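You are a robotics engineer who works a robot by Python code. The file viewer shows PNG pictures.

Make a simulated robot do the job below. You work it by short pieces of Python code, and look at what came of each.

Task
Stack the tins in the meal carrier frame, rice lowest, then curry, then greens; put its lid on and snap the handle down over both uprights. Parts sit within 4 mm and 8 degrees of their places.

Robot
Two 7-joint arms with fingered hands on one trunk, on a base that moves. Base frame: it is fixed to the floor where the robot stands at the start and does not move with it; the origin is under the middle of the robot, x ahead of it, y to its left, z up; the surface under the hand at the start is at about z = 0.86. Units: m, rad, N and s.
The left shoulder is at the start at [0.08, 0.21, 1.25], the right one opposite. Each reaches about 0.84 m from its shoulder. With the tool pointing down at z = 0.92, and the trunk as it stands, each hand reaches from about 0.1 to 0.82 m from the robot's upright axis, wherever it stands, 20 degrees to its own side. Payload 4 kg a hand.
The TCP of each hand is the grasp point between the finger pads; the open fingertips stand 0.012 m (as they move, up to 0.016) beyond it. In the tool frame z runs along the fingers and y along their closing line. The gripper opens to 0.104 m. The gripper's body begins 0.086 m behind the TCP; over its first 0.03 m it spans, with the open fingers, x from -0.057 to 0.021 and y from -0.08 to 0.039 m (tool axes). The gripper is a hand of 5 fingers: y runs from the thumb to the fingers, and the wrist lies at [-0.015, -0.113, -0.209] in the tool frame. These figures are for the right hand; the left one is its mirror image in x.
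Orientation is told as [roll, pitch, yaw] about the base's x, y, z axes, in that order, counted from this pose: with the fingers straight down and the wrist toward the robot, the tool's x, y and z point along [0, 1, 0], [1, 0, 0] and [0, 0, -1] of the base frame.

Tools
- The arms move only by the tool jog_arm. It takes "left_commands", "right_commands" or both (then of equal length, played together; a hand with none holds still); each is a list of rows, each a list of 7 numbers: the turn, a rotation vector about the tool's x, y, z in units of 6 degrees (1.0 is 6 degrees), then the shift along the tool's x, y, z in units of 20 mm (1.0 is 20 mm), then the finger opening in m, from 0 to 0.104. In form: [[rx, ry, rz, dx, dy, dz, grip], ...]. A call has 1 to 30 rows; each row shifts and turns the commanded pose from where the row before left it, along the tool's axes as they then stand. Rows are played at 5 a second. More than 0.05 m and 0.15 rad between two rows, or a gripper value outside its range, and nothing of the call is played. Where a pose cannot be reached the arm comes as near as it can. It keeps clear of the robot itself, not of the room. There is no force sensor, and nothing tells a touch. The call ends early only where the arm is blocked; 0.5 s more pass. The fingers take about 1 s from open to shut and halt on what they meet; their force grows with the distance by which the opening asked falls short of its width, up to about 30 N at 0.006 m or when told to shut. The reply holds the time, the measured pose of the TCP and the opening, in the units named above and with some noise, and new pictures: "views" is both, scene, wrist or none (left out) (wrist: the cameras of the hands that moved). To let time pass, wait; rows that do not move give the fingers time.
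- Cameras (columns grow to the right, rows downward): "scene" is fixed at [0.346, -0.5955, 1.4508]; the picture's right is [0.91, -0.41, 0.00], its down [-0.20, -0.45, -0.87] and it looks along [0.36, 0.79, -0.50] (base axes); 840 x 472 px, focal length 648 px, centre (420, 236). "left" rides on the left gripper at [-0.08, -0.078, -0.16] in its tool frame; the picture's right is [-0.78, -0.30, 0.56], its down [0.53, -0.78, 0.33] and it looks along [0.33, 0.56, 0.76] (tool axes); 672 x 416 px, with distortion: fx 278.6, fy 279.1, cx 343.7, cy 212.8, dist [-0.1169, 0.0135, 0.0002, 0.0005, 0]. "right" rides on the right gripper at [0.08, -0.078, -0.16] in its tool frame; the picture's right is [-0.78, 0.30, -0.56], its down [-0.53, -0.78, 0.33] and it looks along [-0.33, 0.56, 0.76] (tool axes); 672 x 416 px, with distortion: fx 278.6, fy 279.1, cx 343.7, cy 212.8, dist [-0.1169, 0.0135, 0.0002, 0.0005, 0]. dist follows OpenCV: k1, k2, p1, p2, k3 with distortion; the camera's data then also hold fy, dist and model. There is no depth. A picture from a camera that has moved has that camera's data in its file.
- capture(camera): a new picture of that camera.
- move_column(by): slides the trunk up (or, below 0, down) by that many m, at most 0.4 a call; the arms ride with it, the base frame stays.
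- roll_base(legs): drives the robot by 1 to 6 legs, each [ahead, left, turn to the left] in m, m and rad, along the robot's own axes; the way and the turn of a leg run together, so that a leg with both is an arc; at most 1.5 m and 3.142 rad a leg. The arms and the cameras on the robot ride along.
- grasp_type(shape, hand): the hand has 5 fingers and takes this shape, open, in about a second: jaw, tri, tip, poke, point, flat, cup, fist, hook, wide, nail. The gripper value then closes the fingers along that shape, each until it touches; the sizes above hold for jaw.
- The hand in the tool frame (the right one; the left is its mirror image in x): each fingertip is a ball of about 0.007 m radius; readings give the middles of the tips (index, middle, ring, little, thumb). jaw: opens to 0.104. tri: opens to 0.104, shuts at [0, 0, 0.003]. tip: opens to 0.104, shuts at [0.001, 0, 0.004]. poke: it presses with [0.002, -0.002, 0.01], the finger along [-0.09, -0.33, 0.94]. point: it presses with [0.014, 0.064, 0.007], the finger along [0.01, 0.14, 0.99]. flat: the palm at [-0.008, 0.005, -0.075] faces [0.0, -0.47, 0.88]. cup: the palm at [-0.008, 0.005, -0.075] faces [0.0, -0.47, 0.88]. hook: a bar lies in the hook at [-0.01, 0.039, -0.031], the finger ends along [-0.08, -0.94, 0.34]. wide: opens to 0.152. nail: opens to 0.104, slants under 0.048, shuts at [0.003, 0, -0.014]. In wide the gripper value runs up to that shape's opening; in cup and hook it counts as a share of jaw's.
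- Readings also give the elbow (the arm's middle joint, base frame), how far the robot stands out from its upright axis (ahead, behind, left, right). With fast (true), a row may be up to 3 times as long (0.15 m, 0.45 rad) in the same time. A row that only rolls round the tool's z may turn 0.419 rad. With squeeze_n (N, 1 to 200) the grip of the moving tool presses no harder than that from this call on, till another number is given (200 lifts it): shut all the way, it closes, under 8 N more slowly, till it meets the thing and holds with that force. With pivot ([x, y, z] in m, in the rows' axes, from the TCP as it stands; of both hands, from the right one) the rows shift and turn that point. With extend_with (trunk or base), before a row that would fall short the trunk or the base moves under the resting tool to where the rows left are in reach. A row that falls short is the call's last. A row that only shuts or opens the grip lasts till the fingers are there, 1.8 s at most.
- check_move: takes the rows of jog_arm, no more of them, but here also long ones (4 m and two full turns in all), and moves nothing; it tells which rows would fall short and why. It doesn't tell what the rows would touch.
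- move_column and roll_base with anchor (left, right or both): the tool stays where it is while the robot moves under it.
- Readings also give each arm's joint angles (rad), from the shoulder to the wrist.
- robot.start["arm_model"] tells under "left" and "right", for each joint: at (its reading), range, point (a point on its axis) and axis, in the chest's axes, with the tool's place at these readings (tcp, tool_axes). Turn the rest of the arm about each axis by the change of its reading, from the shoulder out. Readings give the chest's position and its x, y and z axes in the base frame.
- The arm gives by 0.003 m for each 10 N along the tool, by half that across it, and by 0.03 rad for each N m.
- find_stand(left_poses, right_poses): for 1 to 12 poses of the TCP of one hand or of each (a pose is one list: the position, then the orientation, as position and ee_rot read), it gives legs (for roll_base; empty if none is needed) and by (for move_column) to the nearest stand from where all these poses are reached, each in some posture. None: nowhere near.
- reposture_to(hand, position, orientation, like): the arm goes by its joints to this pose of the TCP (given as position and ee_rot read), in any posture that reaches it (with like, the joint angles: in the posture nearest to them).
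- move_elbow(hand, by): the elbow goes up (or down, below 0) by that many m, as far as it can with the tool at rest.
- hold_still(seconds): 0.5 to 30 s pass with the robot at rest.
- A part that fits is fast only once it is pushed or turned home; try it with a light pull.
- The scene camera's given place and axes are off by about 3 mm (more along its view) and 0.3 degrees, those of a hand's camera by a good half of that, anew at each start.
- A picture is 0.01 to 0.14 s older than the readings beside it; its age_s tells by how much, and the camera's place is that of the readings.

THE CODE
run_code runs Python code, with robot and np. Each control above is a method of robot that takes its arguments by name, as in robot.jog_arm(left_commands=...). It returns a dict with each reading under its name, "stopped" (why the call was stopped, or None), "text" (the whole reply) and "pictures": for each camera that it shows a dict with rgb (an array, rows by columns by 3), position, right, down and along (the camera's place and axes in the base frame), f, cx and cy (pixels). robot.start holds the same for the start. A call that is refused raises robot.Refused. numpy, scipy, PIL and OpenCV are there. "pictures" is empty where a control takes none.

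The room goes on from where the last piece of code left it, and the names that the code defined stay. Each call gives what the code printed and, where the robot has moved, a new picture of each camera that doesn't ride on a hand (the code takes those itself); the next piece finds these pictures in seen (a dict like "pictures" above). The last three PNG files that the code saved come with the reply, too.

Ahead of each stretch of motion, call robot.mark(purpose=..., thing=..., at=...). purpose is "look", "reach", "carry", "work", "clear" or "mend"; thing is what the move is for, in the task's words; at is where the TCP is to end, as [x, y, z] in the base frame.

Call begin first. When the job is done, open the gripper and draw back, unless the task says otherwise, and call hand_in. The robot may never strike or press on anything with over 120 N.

Request:
begin()

```text
The code runs in /workdir/runs/start0.
clock: 0.0
left_position: [0.4939, 0.2678, 1.1282]
left_ee_rot: [-0.002, 0.004, -0.001]
left_finger_gap: 0.104
left_shape: jaw
left_fingertips: [[-0.0062, 0.0584, 0.0036], [0.0108, 0.0596, 0.0036], [0.0272, 0.0595, 0.0004], [0.0428, 0.0569, -0.0189], [0.0009, -0.0599, 0.0027]]
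left_joint angles: [0.679, 1.009, -0.527, 1.895, 0.641, -2.016, 0.298]
left_elbow: [0.2678, 0.3687, 1.0755]
right_position: [0.5343, -0.0912, 1.1783]
right_ee_rot: [-0.002, 0.002, 0.001]
right_finger_gap: 0.1036
right_shape: jaw
right_fingertips: [[0.0058, 0.0582, 0.0029], [-0.011, 0.0589, 0.0042], [-0.0282, 0.0596, 0.0007], [-0.0425, 0.0579, -0.0193], [0.0001, -0.059, 0.0015]]
right_joint angles: [-0.597, 1.175, 0.387, 1.646, -0.613, -2.016, -0.168]
right_elbow: [0.3002, -0.0533, 1.1161]
trunk travel left (down, up): [-0.625, 0.215]
robot x, y, heading: [0.0001, 0.0007, 0.002]
stands out: [0.611, 0.27, 0.442, 0.298]
chest position: [0.0042, 0.0004, 1.2501]
chest axes: [[1.0, 0.0, -0.0028], [0.0, 1.0, -0.001], [0.0028, 0.001, 1.0]]
at 0 s; pictures: scene
```

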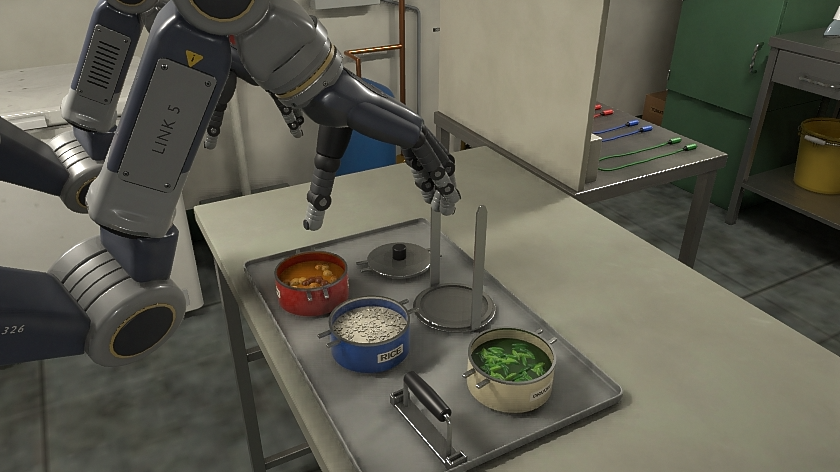

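```python
import numpy as np, cv2, json
from PIL import Image
print(robot.start.keys())
print(robot.start['arm_model'])
P={}
for c in ['scene','left','right']:
    r=robot.capture(camera=c)
    p=r['pictures'][c]; P[c]=p
    print({k:v for k,v in p.items() if k!='rgb'})
    im=Image.fromarray(p['rgb'])
    if c=='scene':
        im=im.crop((220,170,660,472)).resize((1760,1208),Image.LANCZOS)
    else: im=im.resize((1344,832),Image.LANCZOS)
    im.save(f'{c}0.png')
print(r['text'])
```

```text
dict_keys(['stopped', 'text', 'clock', 'left_position', 'left_ee_rot', 'left_finger_gap', 'left_shape', 'left_fingertips', 'left_joint angles', 'left_elbow', 'right_position', 'right_ee_rot', 'right_finger_gap', 'right_shape', 'right_fingertips', 'right_joint angles', 'right_elbow', 'trunk travel left (down, up)', 'robot x, y, heading', 'stands out', 'chest position', 'chest axes', 'pictures', 'arm_model'])
{'left': {'at': [0.67823, 1.00793, -0.52657, 1.89595, 0.64141, -2.01533, 0.29915], 'range': [[-1.8675, 1.8675], [-1.15192, 2.16421], [-2.56563, 2.56563], [0.03491, 2.56563], [-2.86234, 2.86234], [-2.00713, 2.00713], [-3.00197, 3.00197]], 'point': [[0.0763, 0.2086, 0.0705], [0.0765, 0.2087, 0.0005], [0.1359, 0.2565, -0.0473], [0.261, 0.3701, -0.1735], [0.2852, 0.3351, -0.0851], [0.3722, 0.2806, 0.0912], [0.4145, 0.2807, 0.0355]], 'axis': [[-0.0028, -0.001, 1.0], [0.6274, -0.7787, 0.001], [-0.6601, -0.5312, 0.5312], [0.3348, -0.841, -0.425], [-0.4264, 0.2669, -0.8642], [-0.2344, -0.9554, -0.1794], [-0.6054, -0.0009, 0.7959]], 'slides': [False, False, False, False, False, False, False], 'tcp': [0.4866, 0.2659, -0.1176], 'tool_axes': [[-0.0001, 1.0, 0.0011], [1.0, 0.0001, 0.0045], [0.0045, 0.0011, -1.0]]}, 'right': {'at': [-0.5969, 1.17426, 0.38799, 1.6455, -0.61331, -2.01568, -0.16738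], 'range': [[-1.8675, 1.8675], [-1.15192, 2.16421], [-2.56563, 2.56563], [0.03491, 2.56563], [-2.86234, 2.86234], [-2.00713, 2.00713], [-3.00197, 3.00197]], 'point': [[0.0763, -0.2114, 0.0701], [0.0765, -0.2113, 0.0001], [0.1452, -0.1646, -0.0344], [0.2955, -0.0534, -0.1321], [0.3225, -0.0781, -0.0411], [0.4138, -0.1089, 0.1387], [0.4562, -0.1089, 0.083]], 'axis': [[0.0028, 0.001, -1.0], [0.5621, -0.827, 0.0007], [0.7639, 0.5189, -0.3836], [0.4004, -0.8474, -0.3488], [0.4477, -0.1512, 0.8813], [-0.1328, -0.9859, -0.1017], [0.6056, 0.0005, -0.7958]], 'slides': [False, False, False, False, False, False, False], 'tcp': [0.5283, -0.0938, -0.07], 'tool_axes': [[0.0002, 1.0, 0.0008], [1.0, -0.0002, 0.0047], [0.0047, 0.0008, -1.0]]}}
{'position': array([ 0.346 , -0.5955,  1.4508]), 'right': array([ 0.9112, -0.4121,  0.    ]), 'down': array([-0.2041, -0.4513, -0.8687]), 'along': array([ 0.358 ,  0.7916, -0.4953]), 'f': 648.4, 'cx': 420.0, 'cy': 236.0, 'age_s': 0.044}
{'position': array([0.4153, 0.1889, 1.2883]), 'right': array([-0.2973, -0.7759, -0.5565]), 'down': array([-0.7778,  0.5348, -0.3301]), 'along': array([ 0.5537,  0.3346, -0.7624]), 'f': 278.6, 'cx': 343.7, 'cy': 212.8, 'fy': 279.1, 'dist': array([-0.1169,  0.0135,  0.0002,  0.0005,  0.    ]), 'model': 'radial', 'age_s': 0.03}
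{'position': array([ 0.4568, -0.0104,  1.337 ]), 'right': array([ 0.2963, -0.776 ,  0.5569]), 'down': array([-0.7763, -0.5353, -0.3327]), 'along': array([ 0.5563, -0.3337, -0.761 ]), 'f': 278.6, 'cx': 343.7, 'cy': 212.8, 'fy': 279.1, 'dist': array([-0.1169,  0.0135,  0.0002,  0.0005,  0.    ]), 'model': 'radial', 'age_s': 0.021}
taken
at 0 s; pictures: scene0.png, left0.png, right0.png
```

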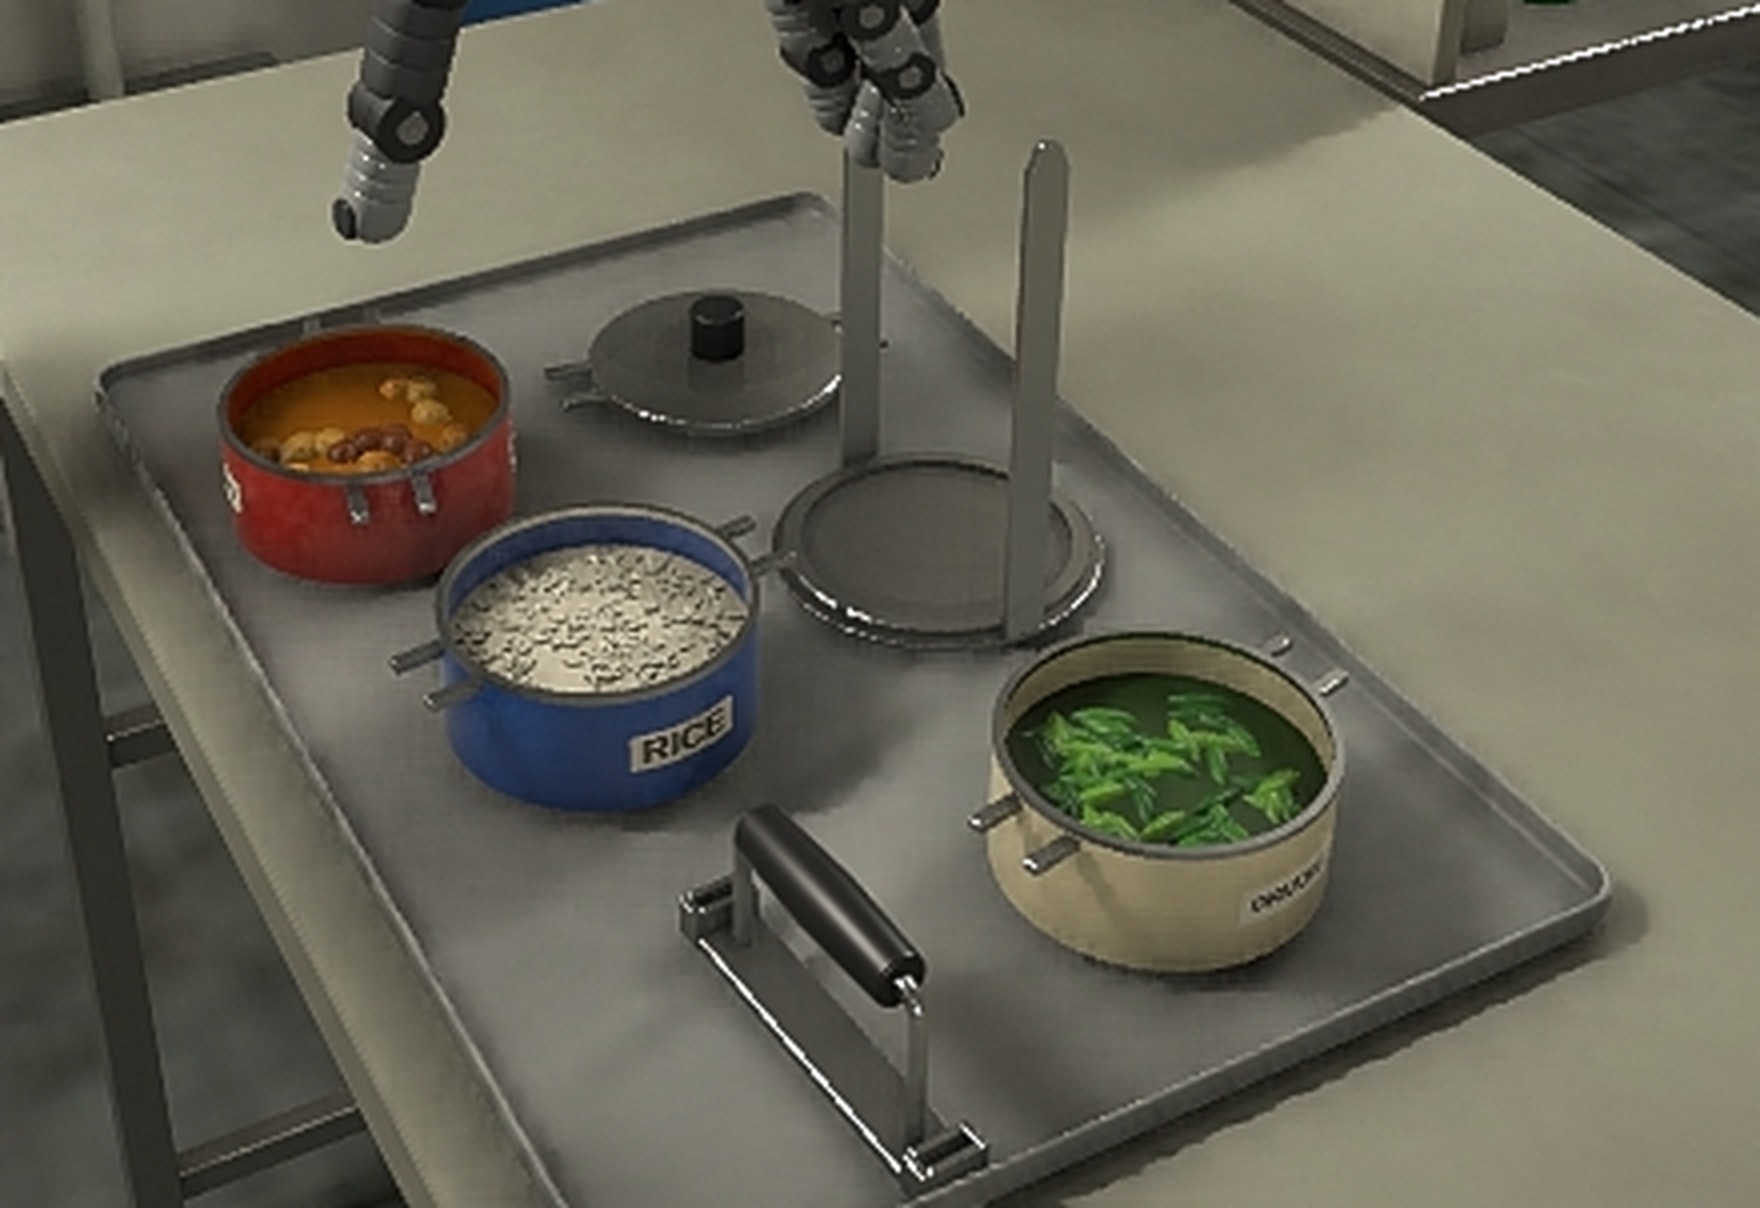

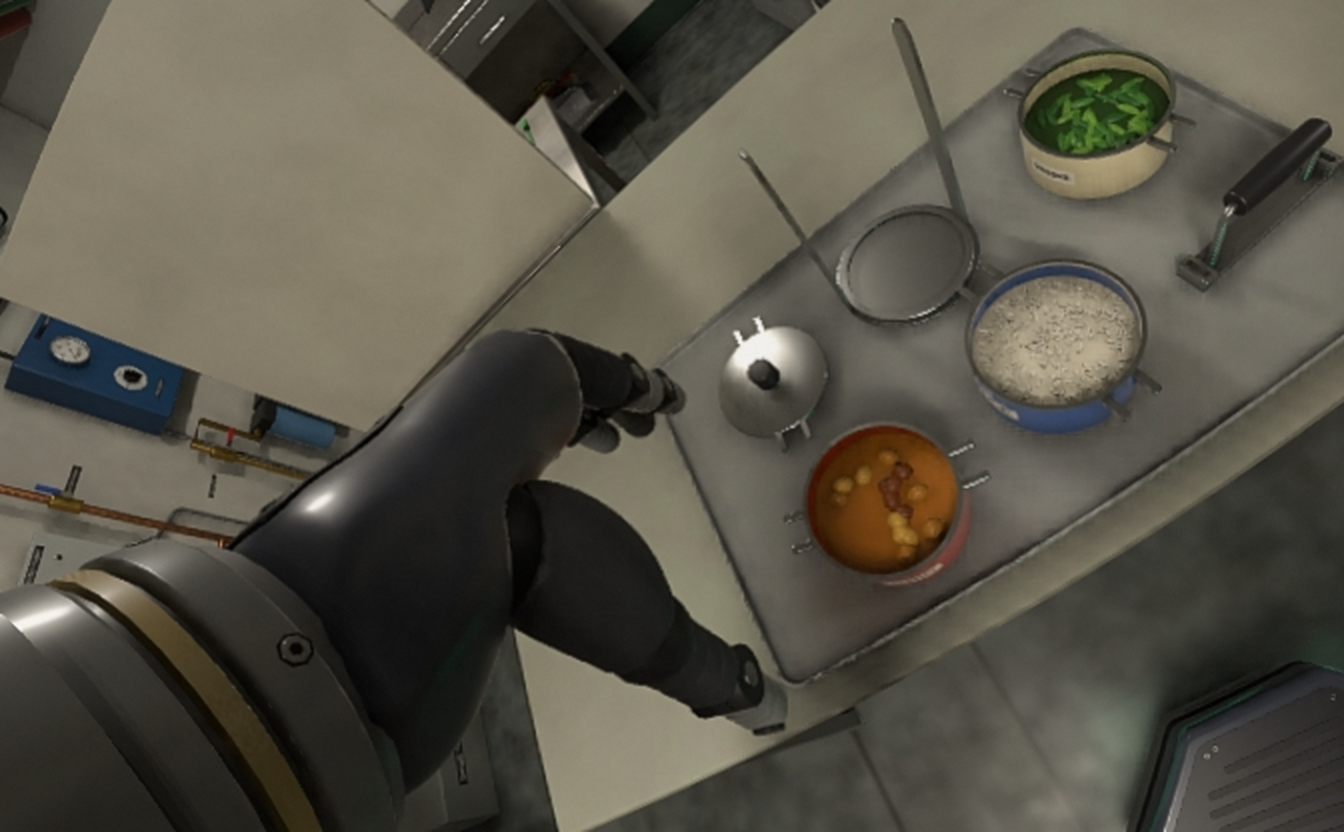

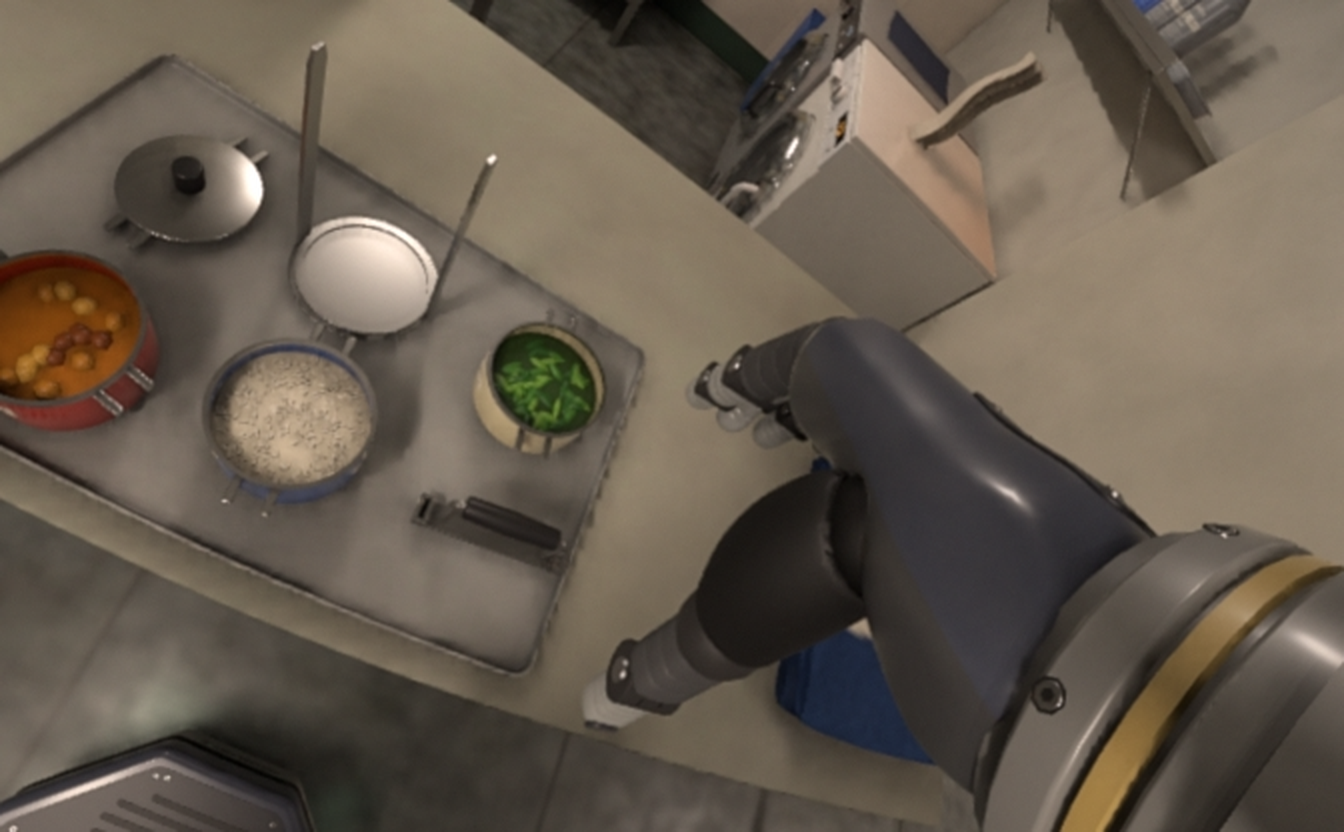

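```python
from scipy.spatial.transform import Rotation as Rot
from scipy.optimize import least_squares
def cap(c,n=6):
    ps=[robot.capture(camera=c)['pictures'][c] for _ in range(n)]
    p=dict(ps[-1])
    p['rgb']=np.mean([q['rgb'].astype(float) for q in ps],0).round().astype(np.uint8)
    for k in ['position','right','down','along']:
        p[k]=np.mean([q[k] for q in ps],0)
    return p
def camR(p):
    R=np.array([p['right'],p['down'],p['along']]); u,s,vt=np.linalg.svd(R); return u@vt
def proj(p,X):
    X=np.atleast_2d(np.asarray(X,float)); c=(X-p['position'])@camR(p).T
    x=c[:,0]/c[:,2]; y=c[:,1]/c[:,2]
    if 'dist' in p:
        k1,k2,p1,p2,k3=p['dist']; r2=x*x+y*y; d=1+k1*r2+k2*r2*r2+k3*r2**3
        x,y=x*d+2*p1*x*y+p2*(r2+2*x*x), y*d+p1*(r2+2*y*y)+2*p2*x*y
    return np.stack([p['f']*x+p['cx'],p.get('fy',p['f'])*y+p['cy']],1)
def ray(p,uv):
    x=(uv[0]-p['cx'])/p['f']; y=(uv[1]-p['cy'])/p.get('fy',p['f'])
    if 'dist' in p:
        k1,k2,p1,p2,k3=p['dist']; x0,y0=x,y
        for _ in range(50):
            r2=x*x+y*y; d=1+k1*r2+k2*r2*r2+k3*r2**3
            x,y=(x0-2*p1*x*y-p2*(r2+2*x*x))/d,(y0-p1*(r2+2*y*y)-2*p2*x*y)/d
    v=camR(p).T@np.array([x,y,1.]); return v/np.linalg.norm(v)
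def onz(p,uv,z):
    v=ray(p,uv); return p['position']+v*(z-p['position'][2])/v[2]
def tri(obs):
    A=np.zeros((3,3)); b=np.zeros(3)
    for p,uv in obs:
        v=ray(p,uv); M=np.eye(3)-np.outer(v,v); A+=M; b+=M@p['position']
    X=np.linalg.solve(A,b)
    return X,[np.round(proj(p,X)[0]-uv,1) for p,uv in obs]
def zoom(p,box,name,s=None,pts=None,lines=None,gain=1.0,grid=True):
    x0,y0,x1,y1=box
    if s is None: s=max(1,int(min(1500/(x1-x0),1100/(y1-y0))))
    im=Image.fromarray(p['rgb']).crop(box).resize(((x1-x0)*s,(y1-y0)*s),Image.BICUBIC)
    a=np.clip(np.array(im).astype(float)*gain,0,255).astype(np.uint8).copy()
    # pixel coordinate convention: u is pixel-centre index
    T=lambda u,v:(int(round((u-x0+.5)*s*16)),int(round((v-y0+.5)*s*16)))
    if grid:
        st=10 if s>=5 else (20 if s>=3 else 50)
        for u in range((x0//st+1)*st,x1,st):
            X=int((u-x0+.5)*s); cv2.line(a,(X,0),(X,10),(255,255,0),1); cv2.putText(a,str(u),(X-14,24),0,.42,(255,255,0),1)
        for v in range((y0//st+1)*st,y1,st):
            Y=int((v-y0+.5)*s); cv2.line(a,(0,Y),(10,Y),(255,255,0),1); cv2.putText(a,str(v),(12,Y+4),0,.42,(255,255,0),1)
        for u in range((x0//st+1)*st,x1,st):
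            for v in range((y0//st+1)*st,y1,st):
                cv2.circle(a,T(u,v),16,(255,255,0),-1,cv2.LINE_AA,4)
    if pts is not None:
        for u,v in proj(p,pts): cv2.circle(a,T(u,v),40,(255,0,255),-1,cv2.LINE_AA,4)
    if lines is not None:
        for L in lines:
            uv=proj(p,L)
            for i in range(len(uv)-1): cv2.line(a,T(*uv[i]),T(*uv[i+1]),(0,255,255),1,cv2.LINE_AA,4)
    Image.fromarray(a).save(name)
S0=cap('scene',10); L0=cap('left',10); R0=cap('right',10)
zoom(S0,(345,190,515,345),'a.png',gain=1.3)
zoom(L0,(345,0,520,235),'b.png',s=5,gain=1.3)
zoom(R0,(40,10,260,180),'c.png',s=6,gain=1.3)
```

```text
at 0 s; pictures: a.png, b.png, c.png
```

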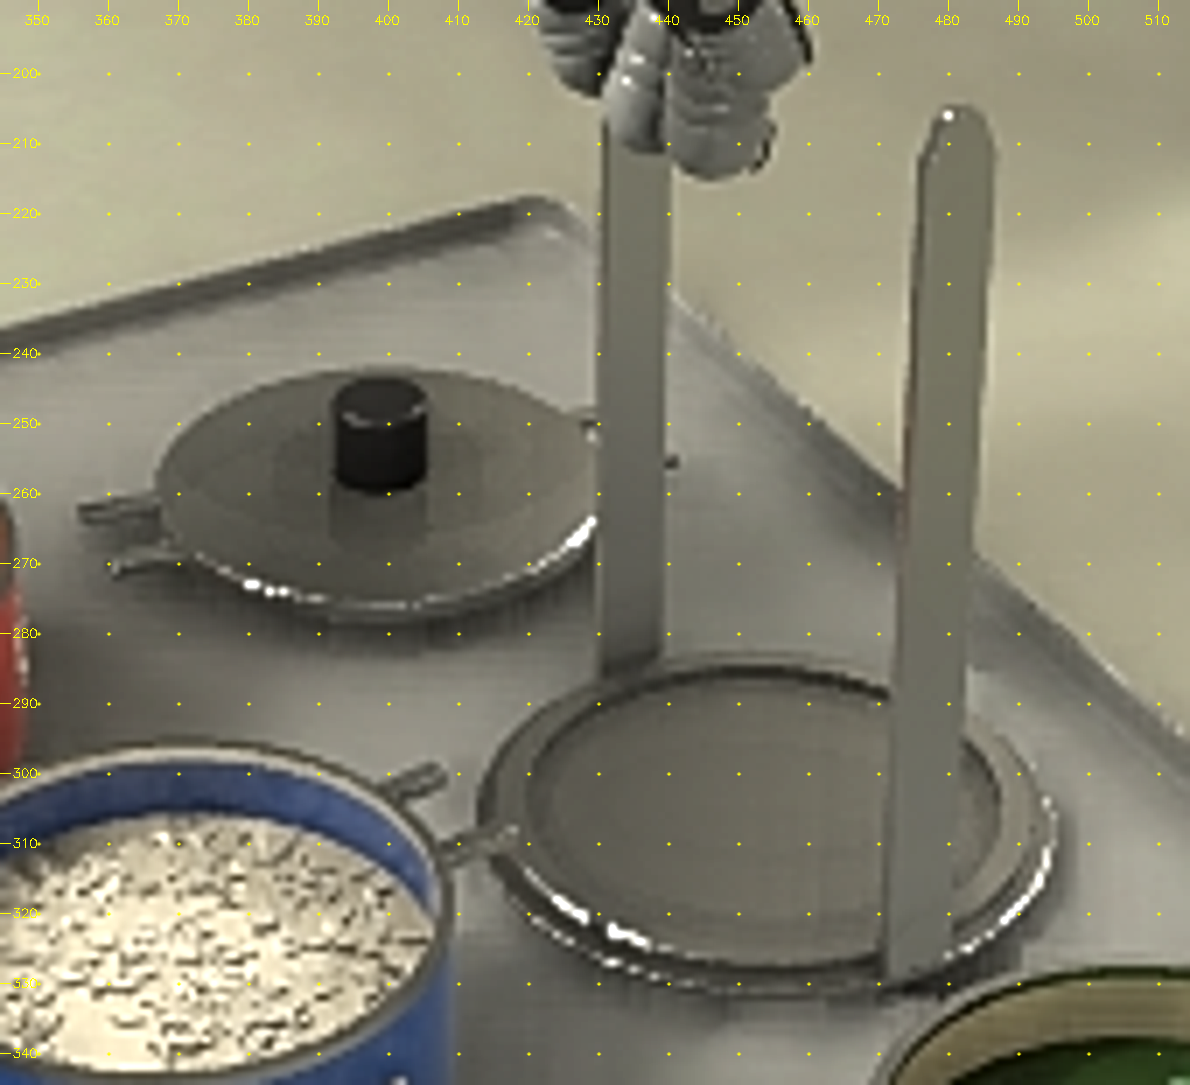

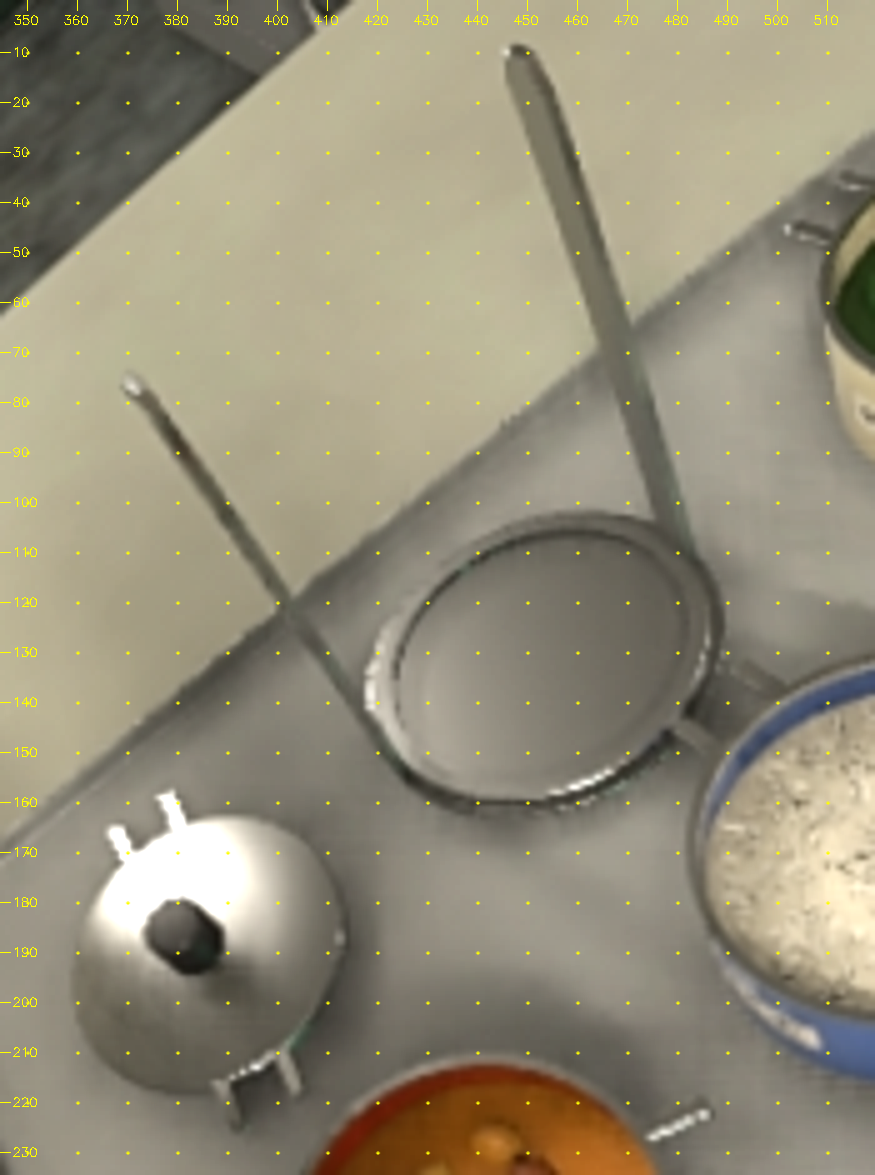

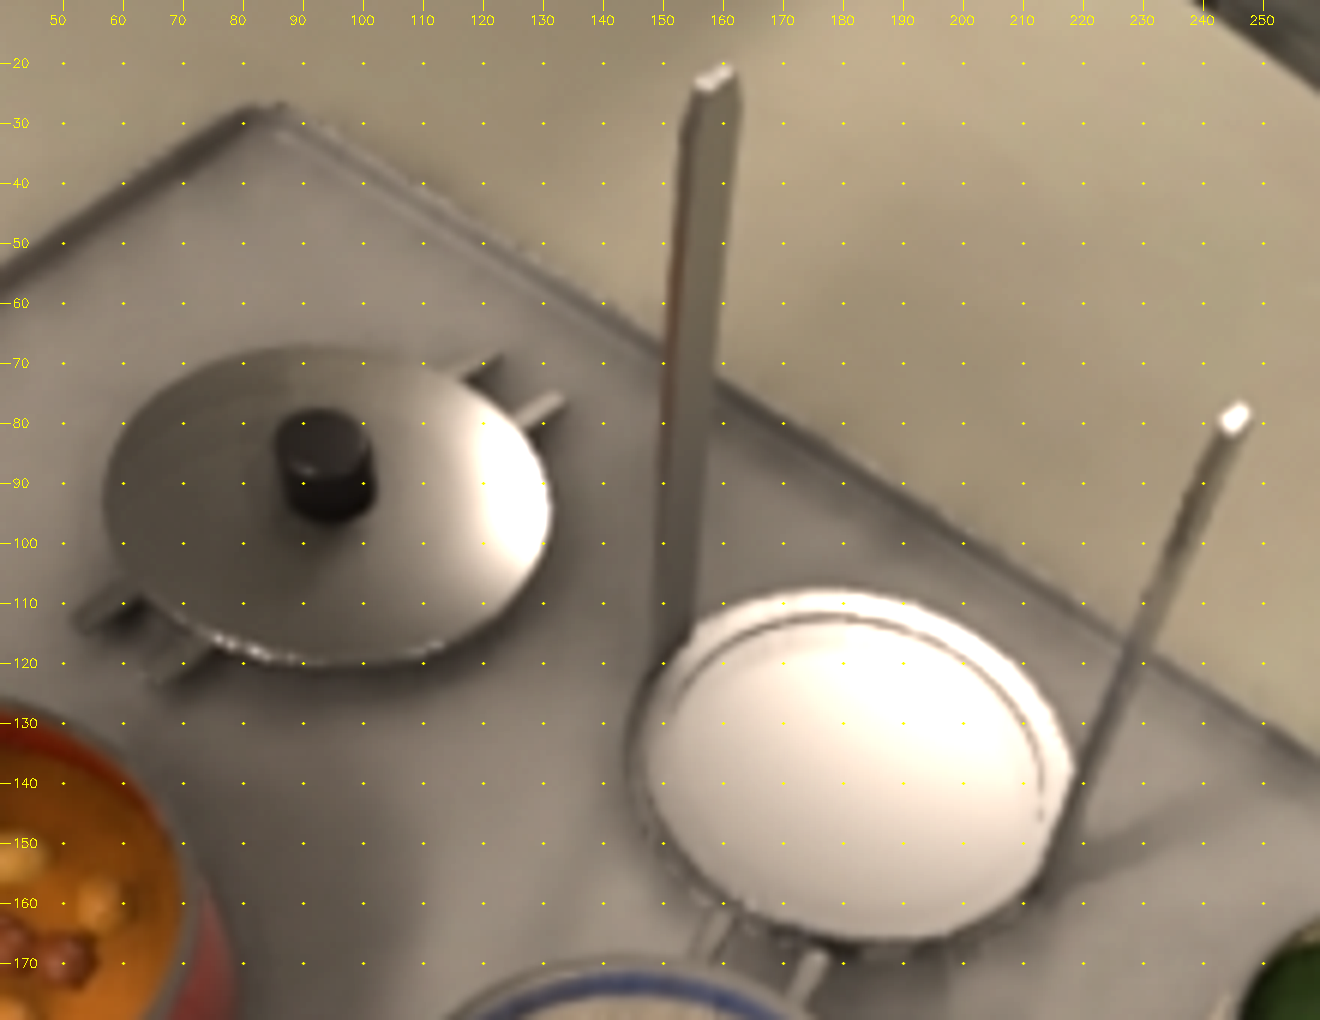

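```python
zoom(S0,(265,240,425,382),'a.png',s=8,gain=1.3)
zoom(S0,(380,320,570,472),'b.png',s=8,gain=1.3)
zoom(L0,(495,15,672,155),'c.png',s=8,gain=1.3)
print('upR',tri([(S0,(481.7,204.8)),(L0,(447.8,9)),(R0,(245.5,78.5))]))
print('upL',tri([(L0,(370.5,76)),(R0,(158.5,22.3))]))
print('knob',tri([(S0,(398.8,246.7)),(L0,(379.7,185)),(R0,(93,83.2))]))
```

```text
upR (array([0.7357482 , 0.06420648, 1.06685978]), [array([ 1.7, -2.1]), array([0.4, 0.3]), array([-1.4,  1.9])])
upL (array([0.729898  , 0.18483876, 1.06602838]), [array([-0.5, -0.3]), array([-0.1,  0.6])])
knob (array([0.70527796, 0.27790856, 0.89515815]), [array([ 1.9, -1.7]), array([-0. ,  0.5]), array([-1. ,  2.1])])
at 0 s; pictures: a.png, b.png, c.png
```

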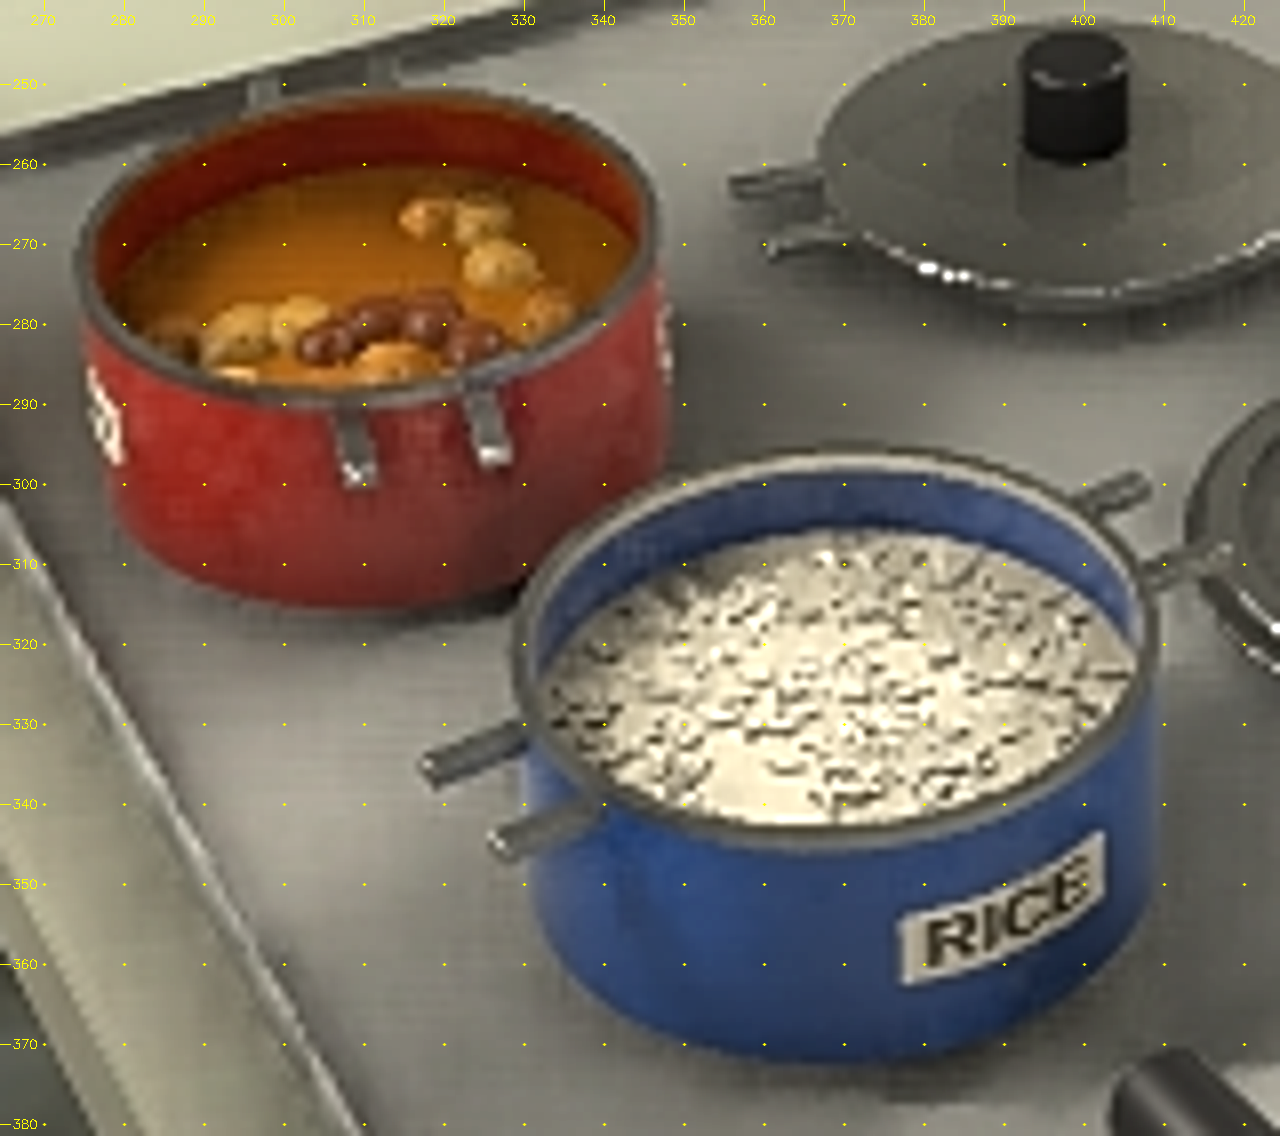

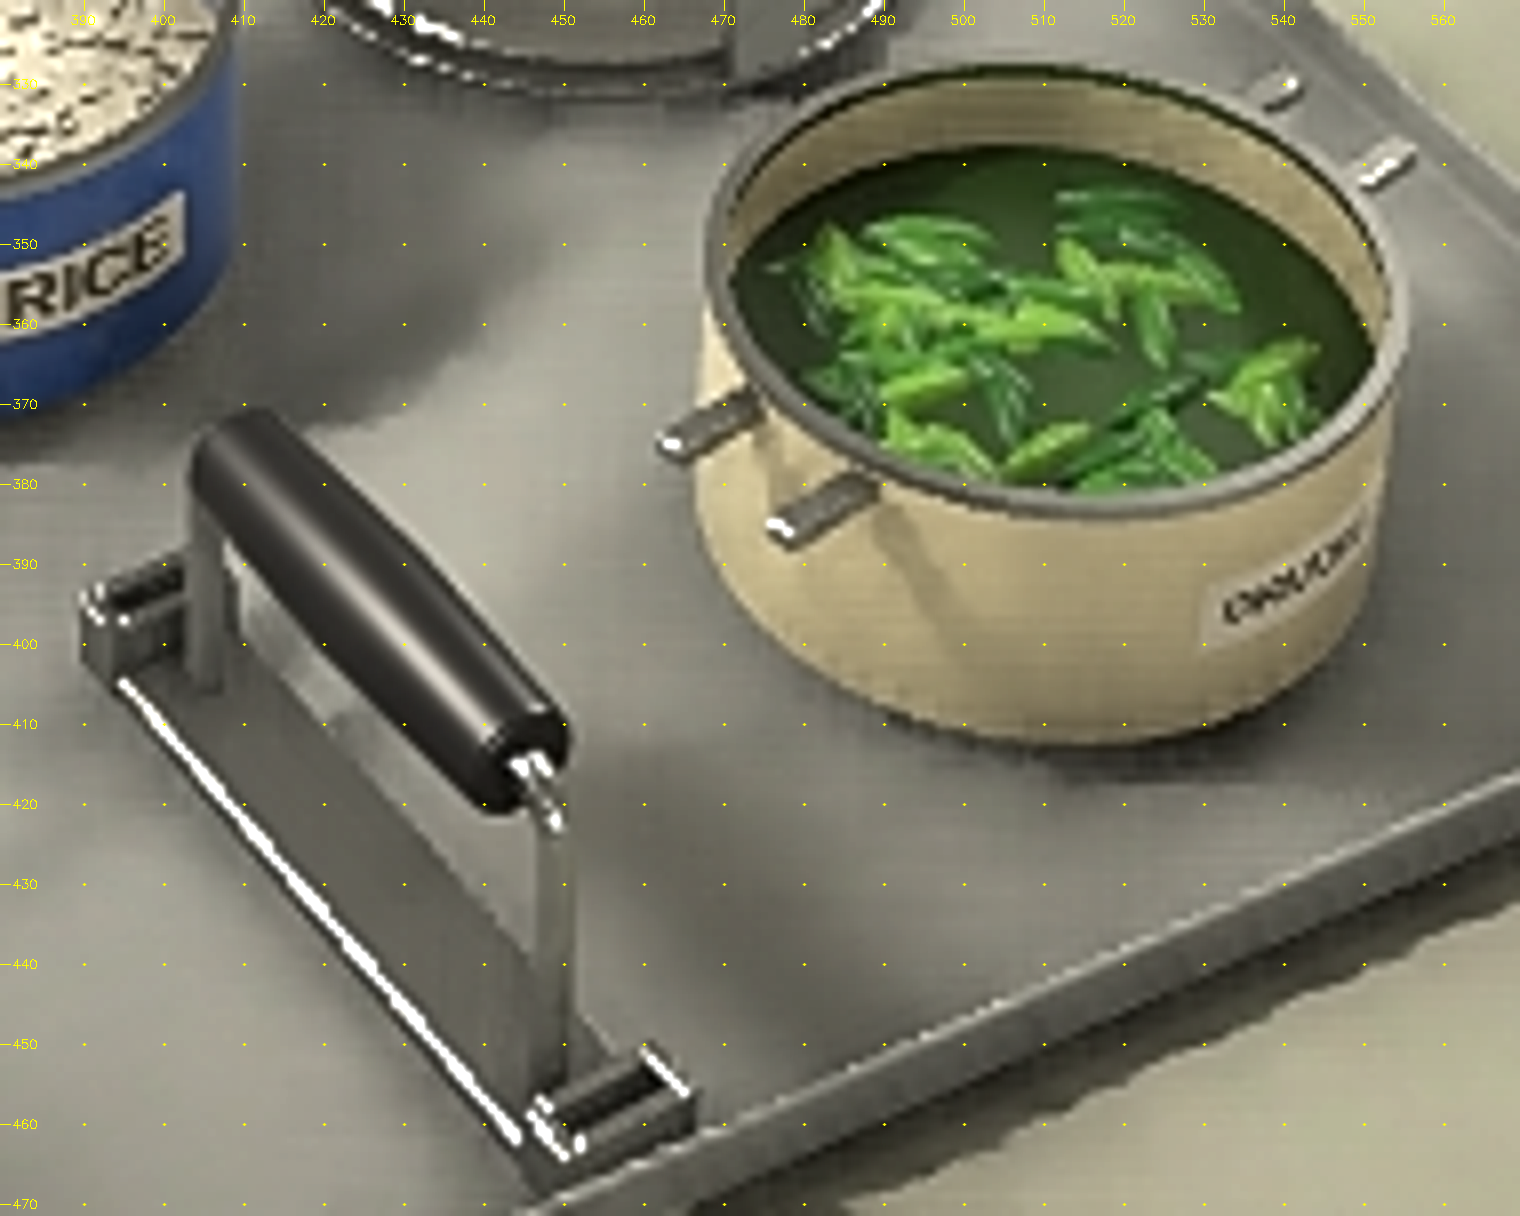

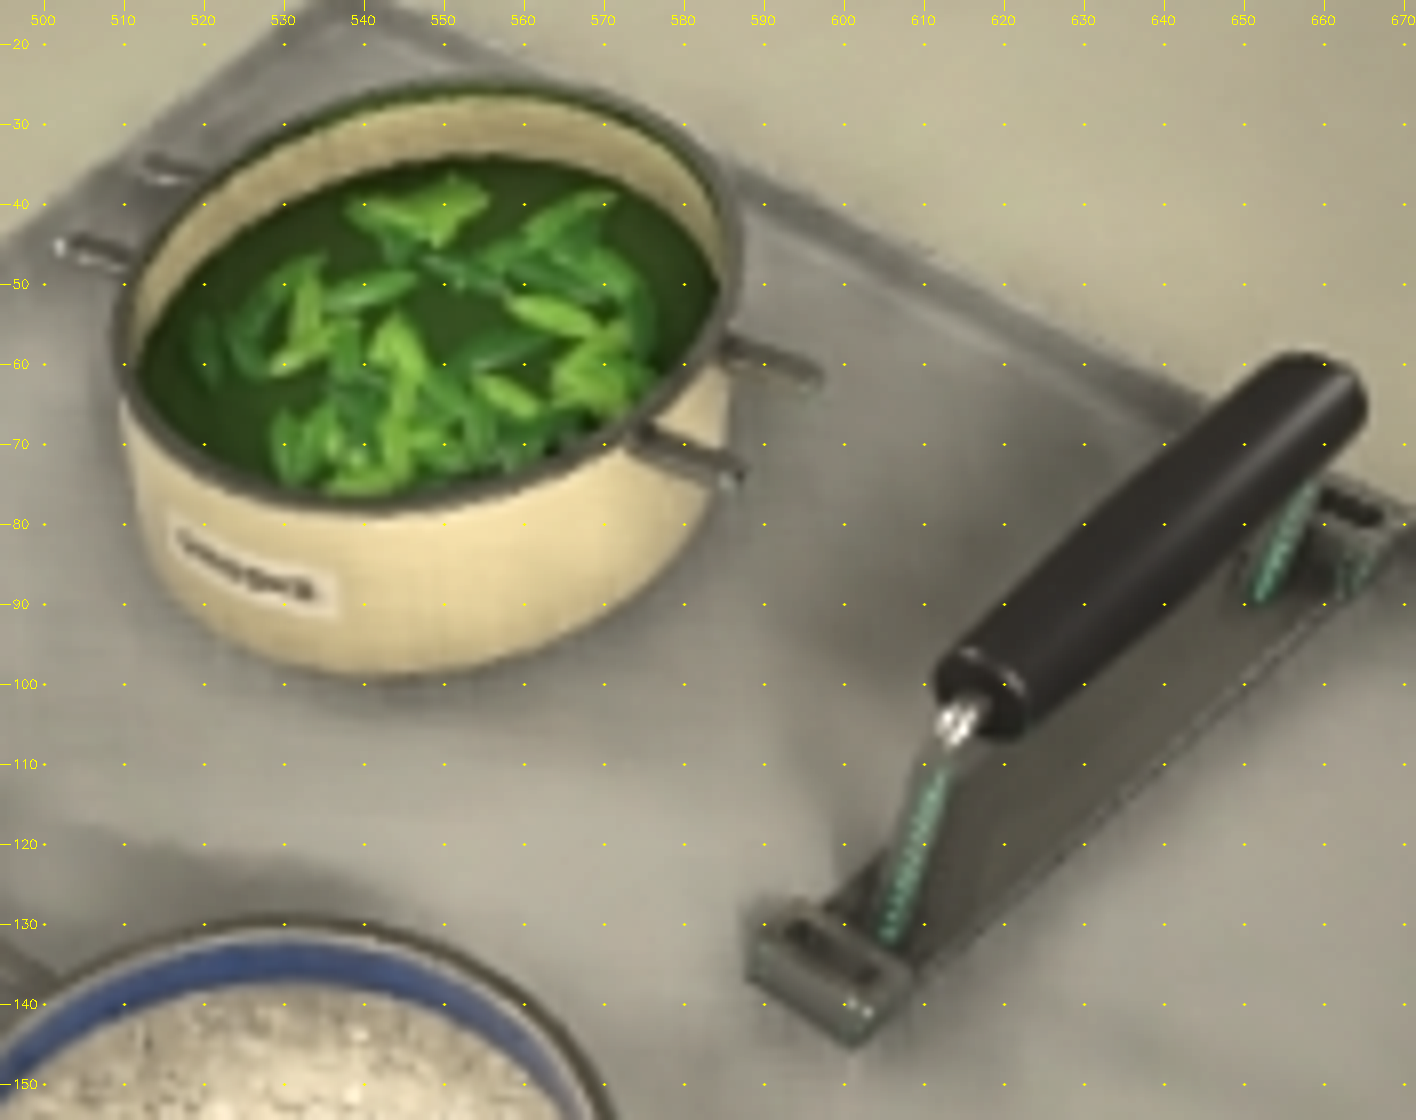

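```python
zoom(L0,(385,120,590,300),'a.png',s=6,gain=1.3)
zoom(R0,(0,115,200,265),'b.png',s=7,gain=1.3)
zoom(R0,(195,145,325,295),'c.png',s=8,gain=1.3)
```

```text
at 0 s; pictures: a.png, b.png, c.png
```

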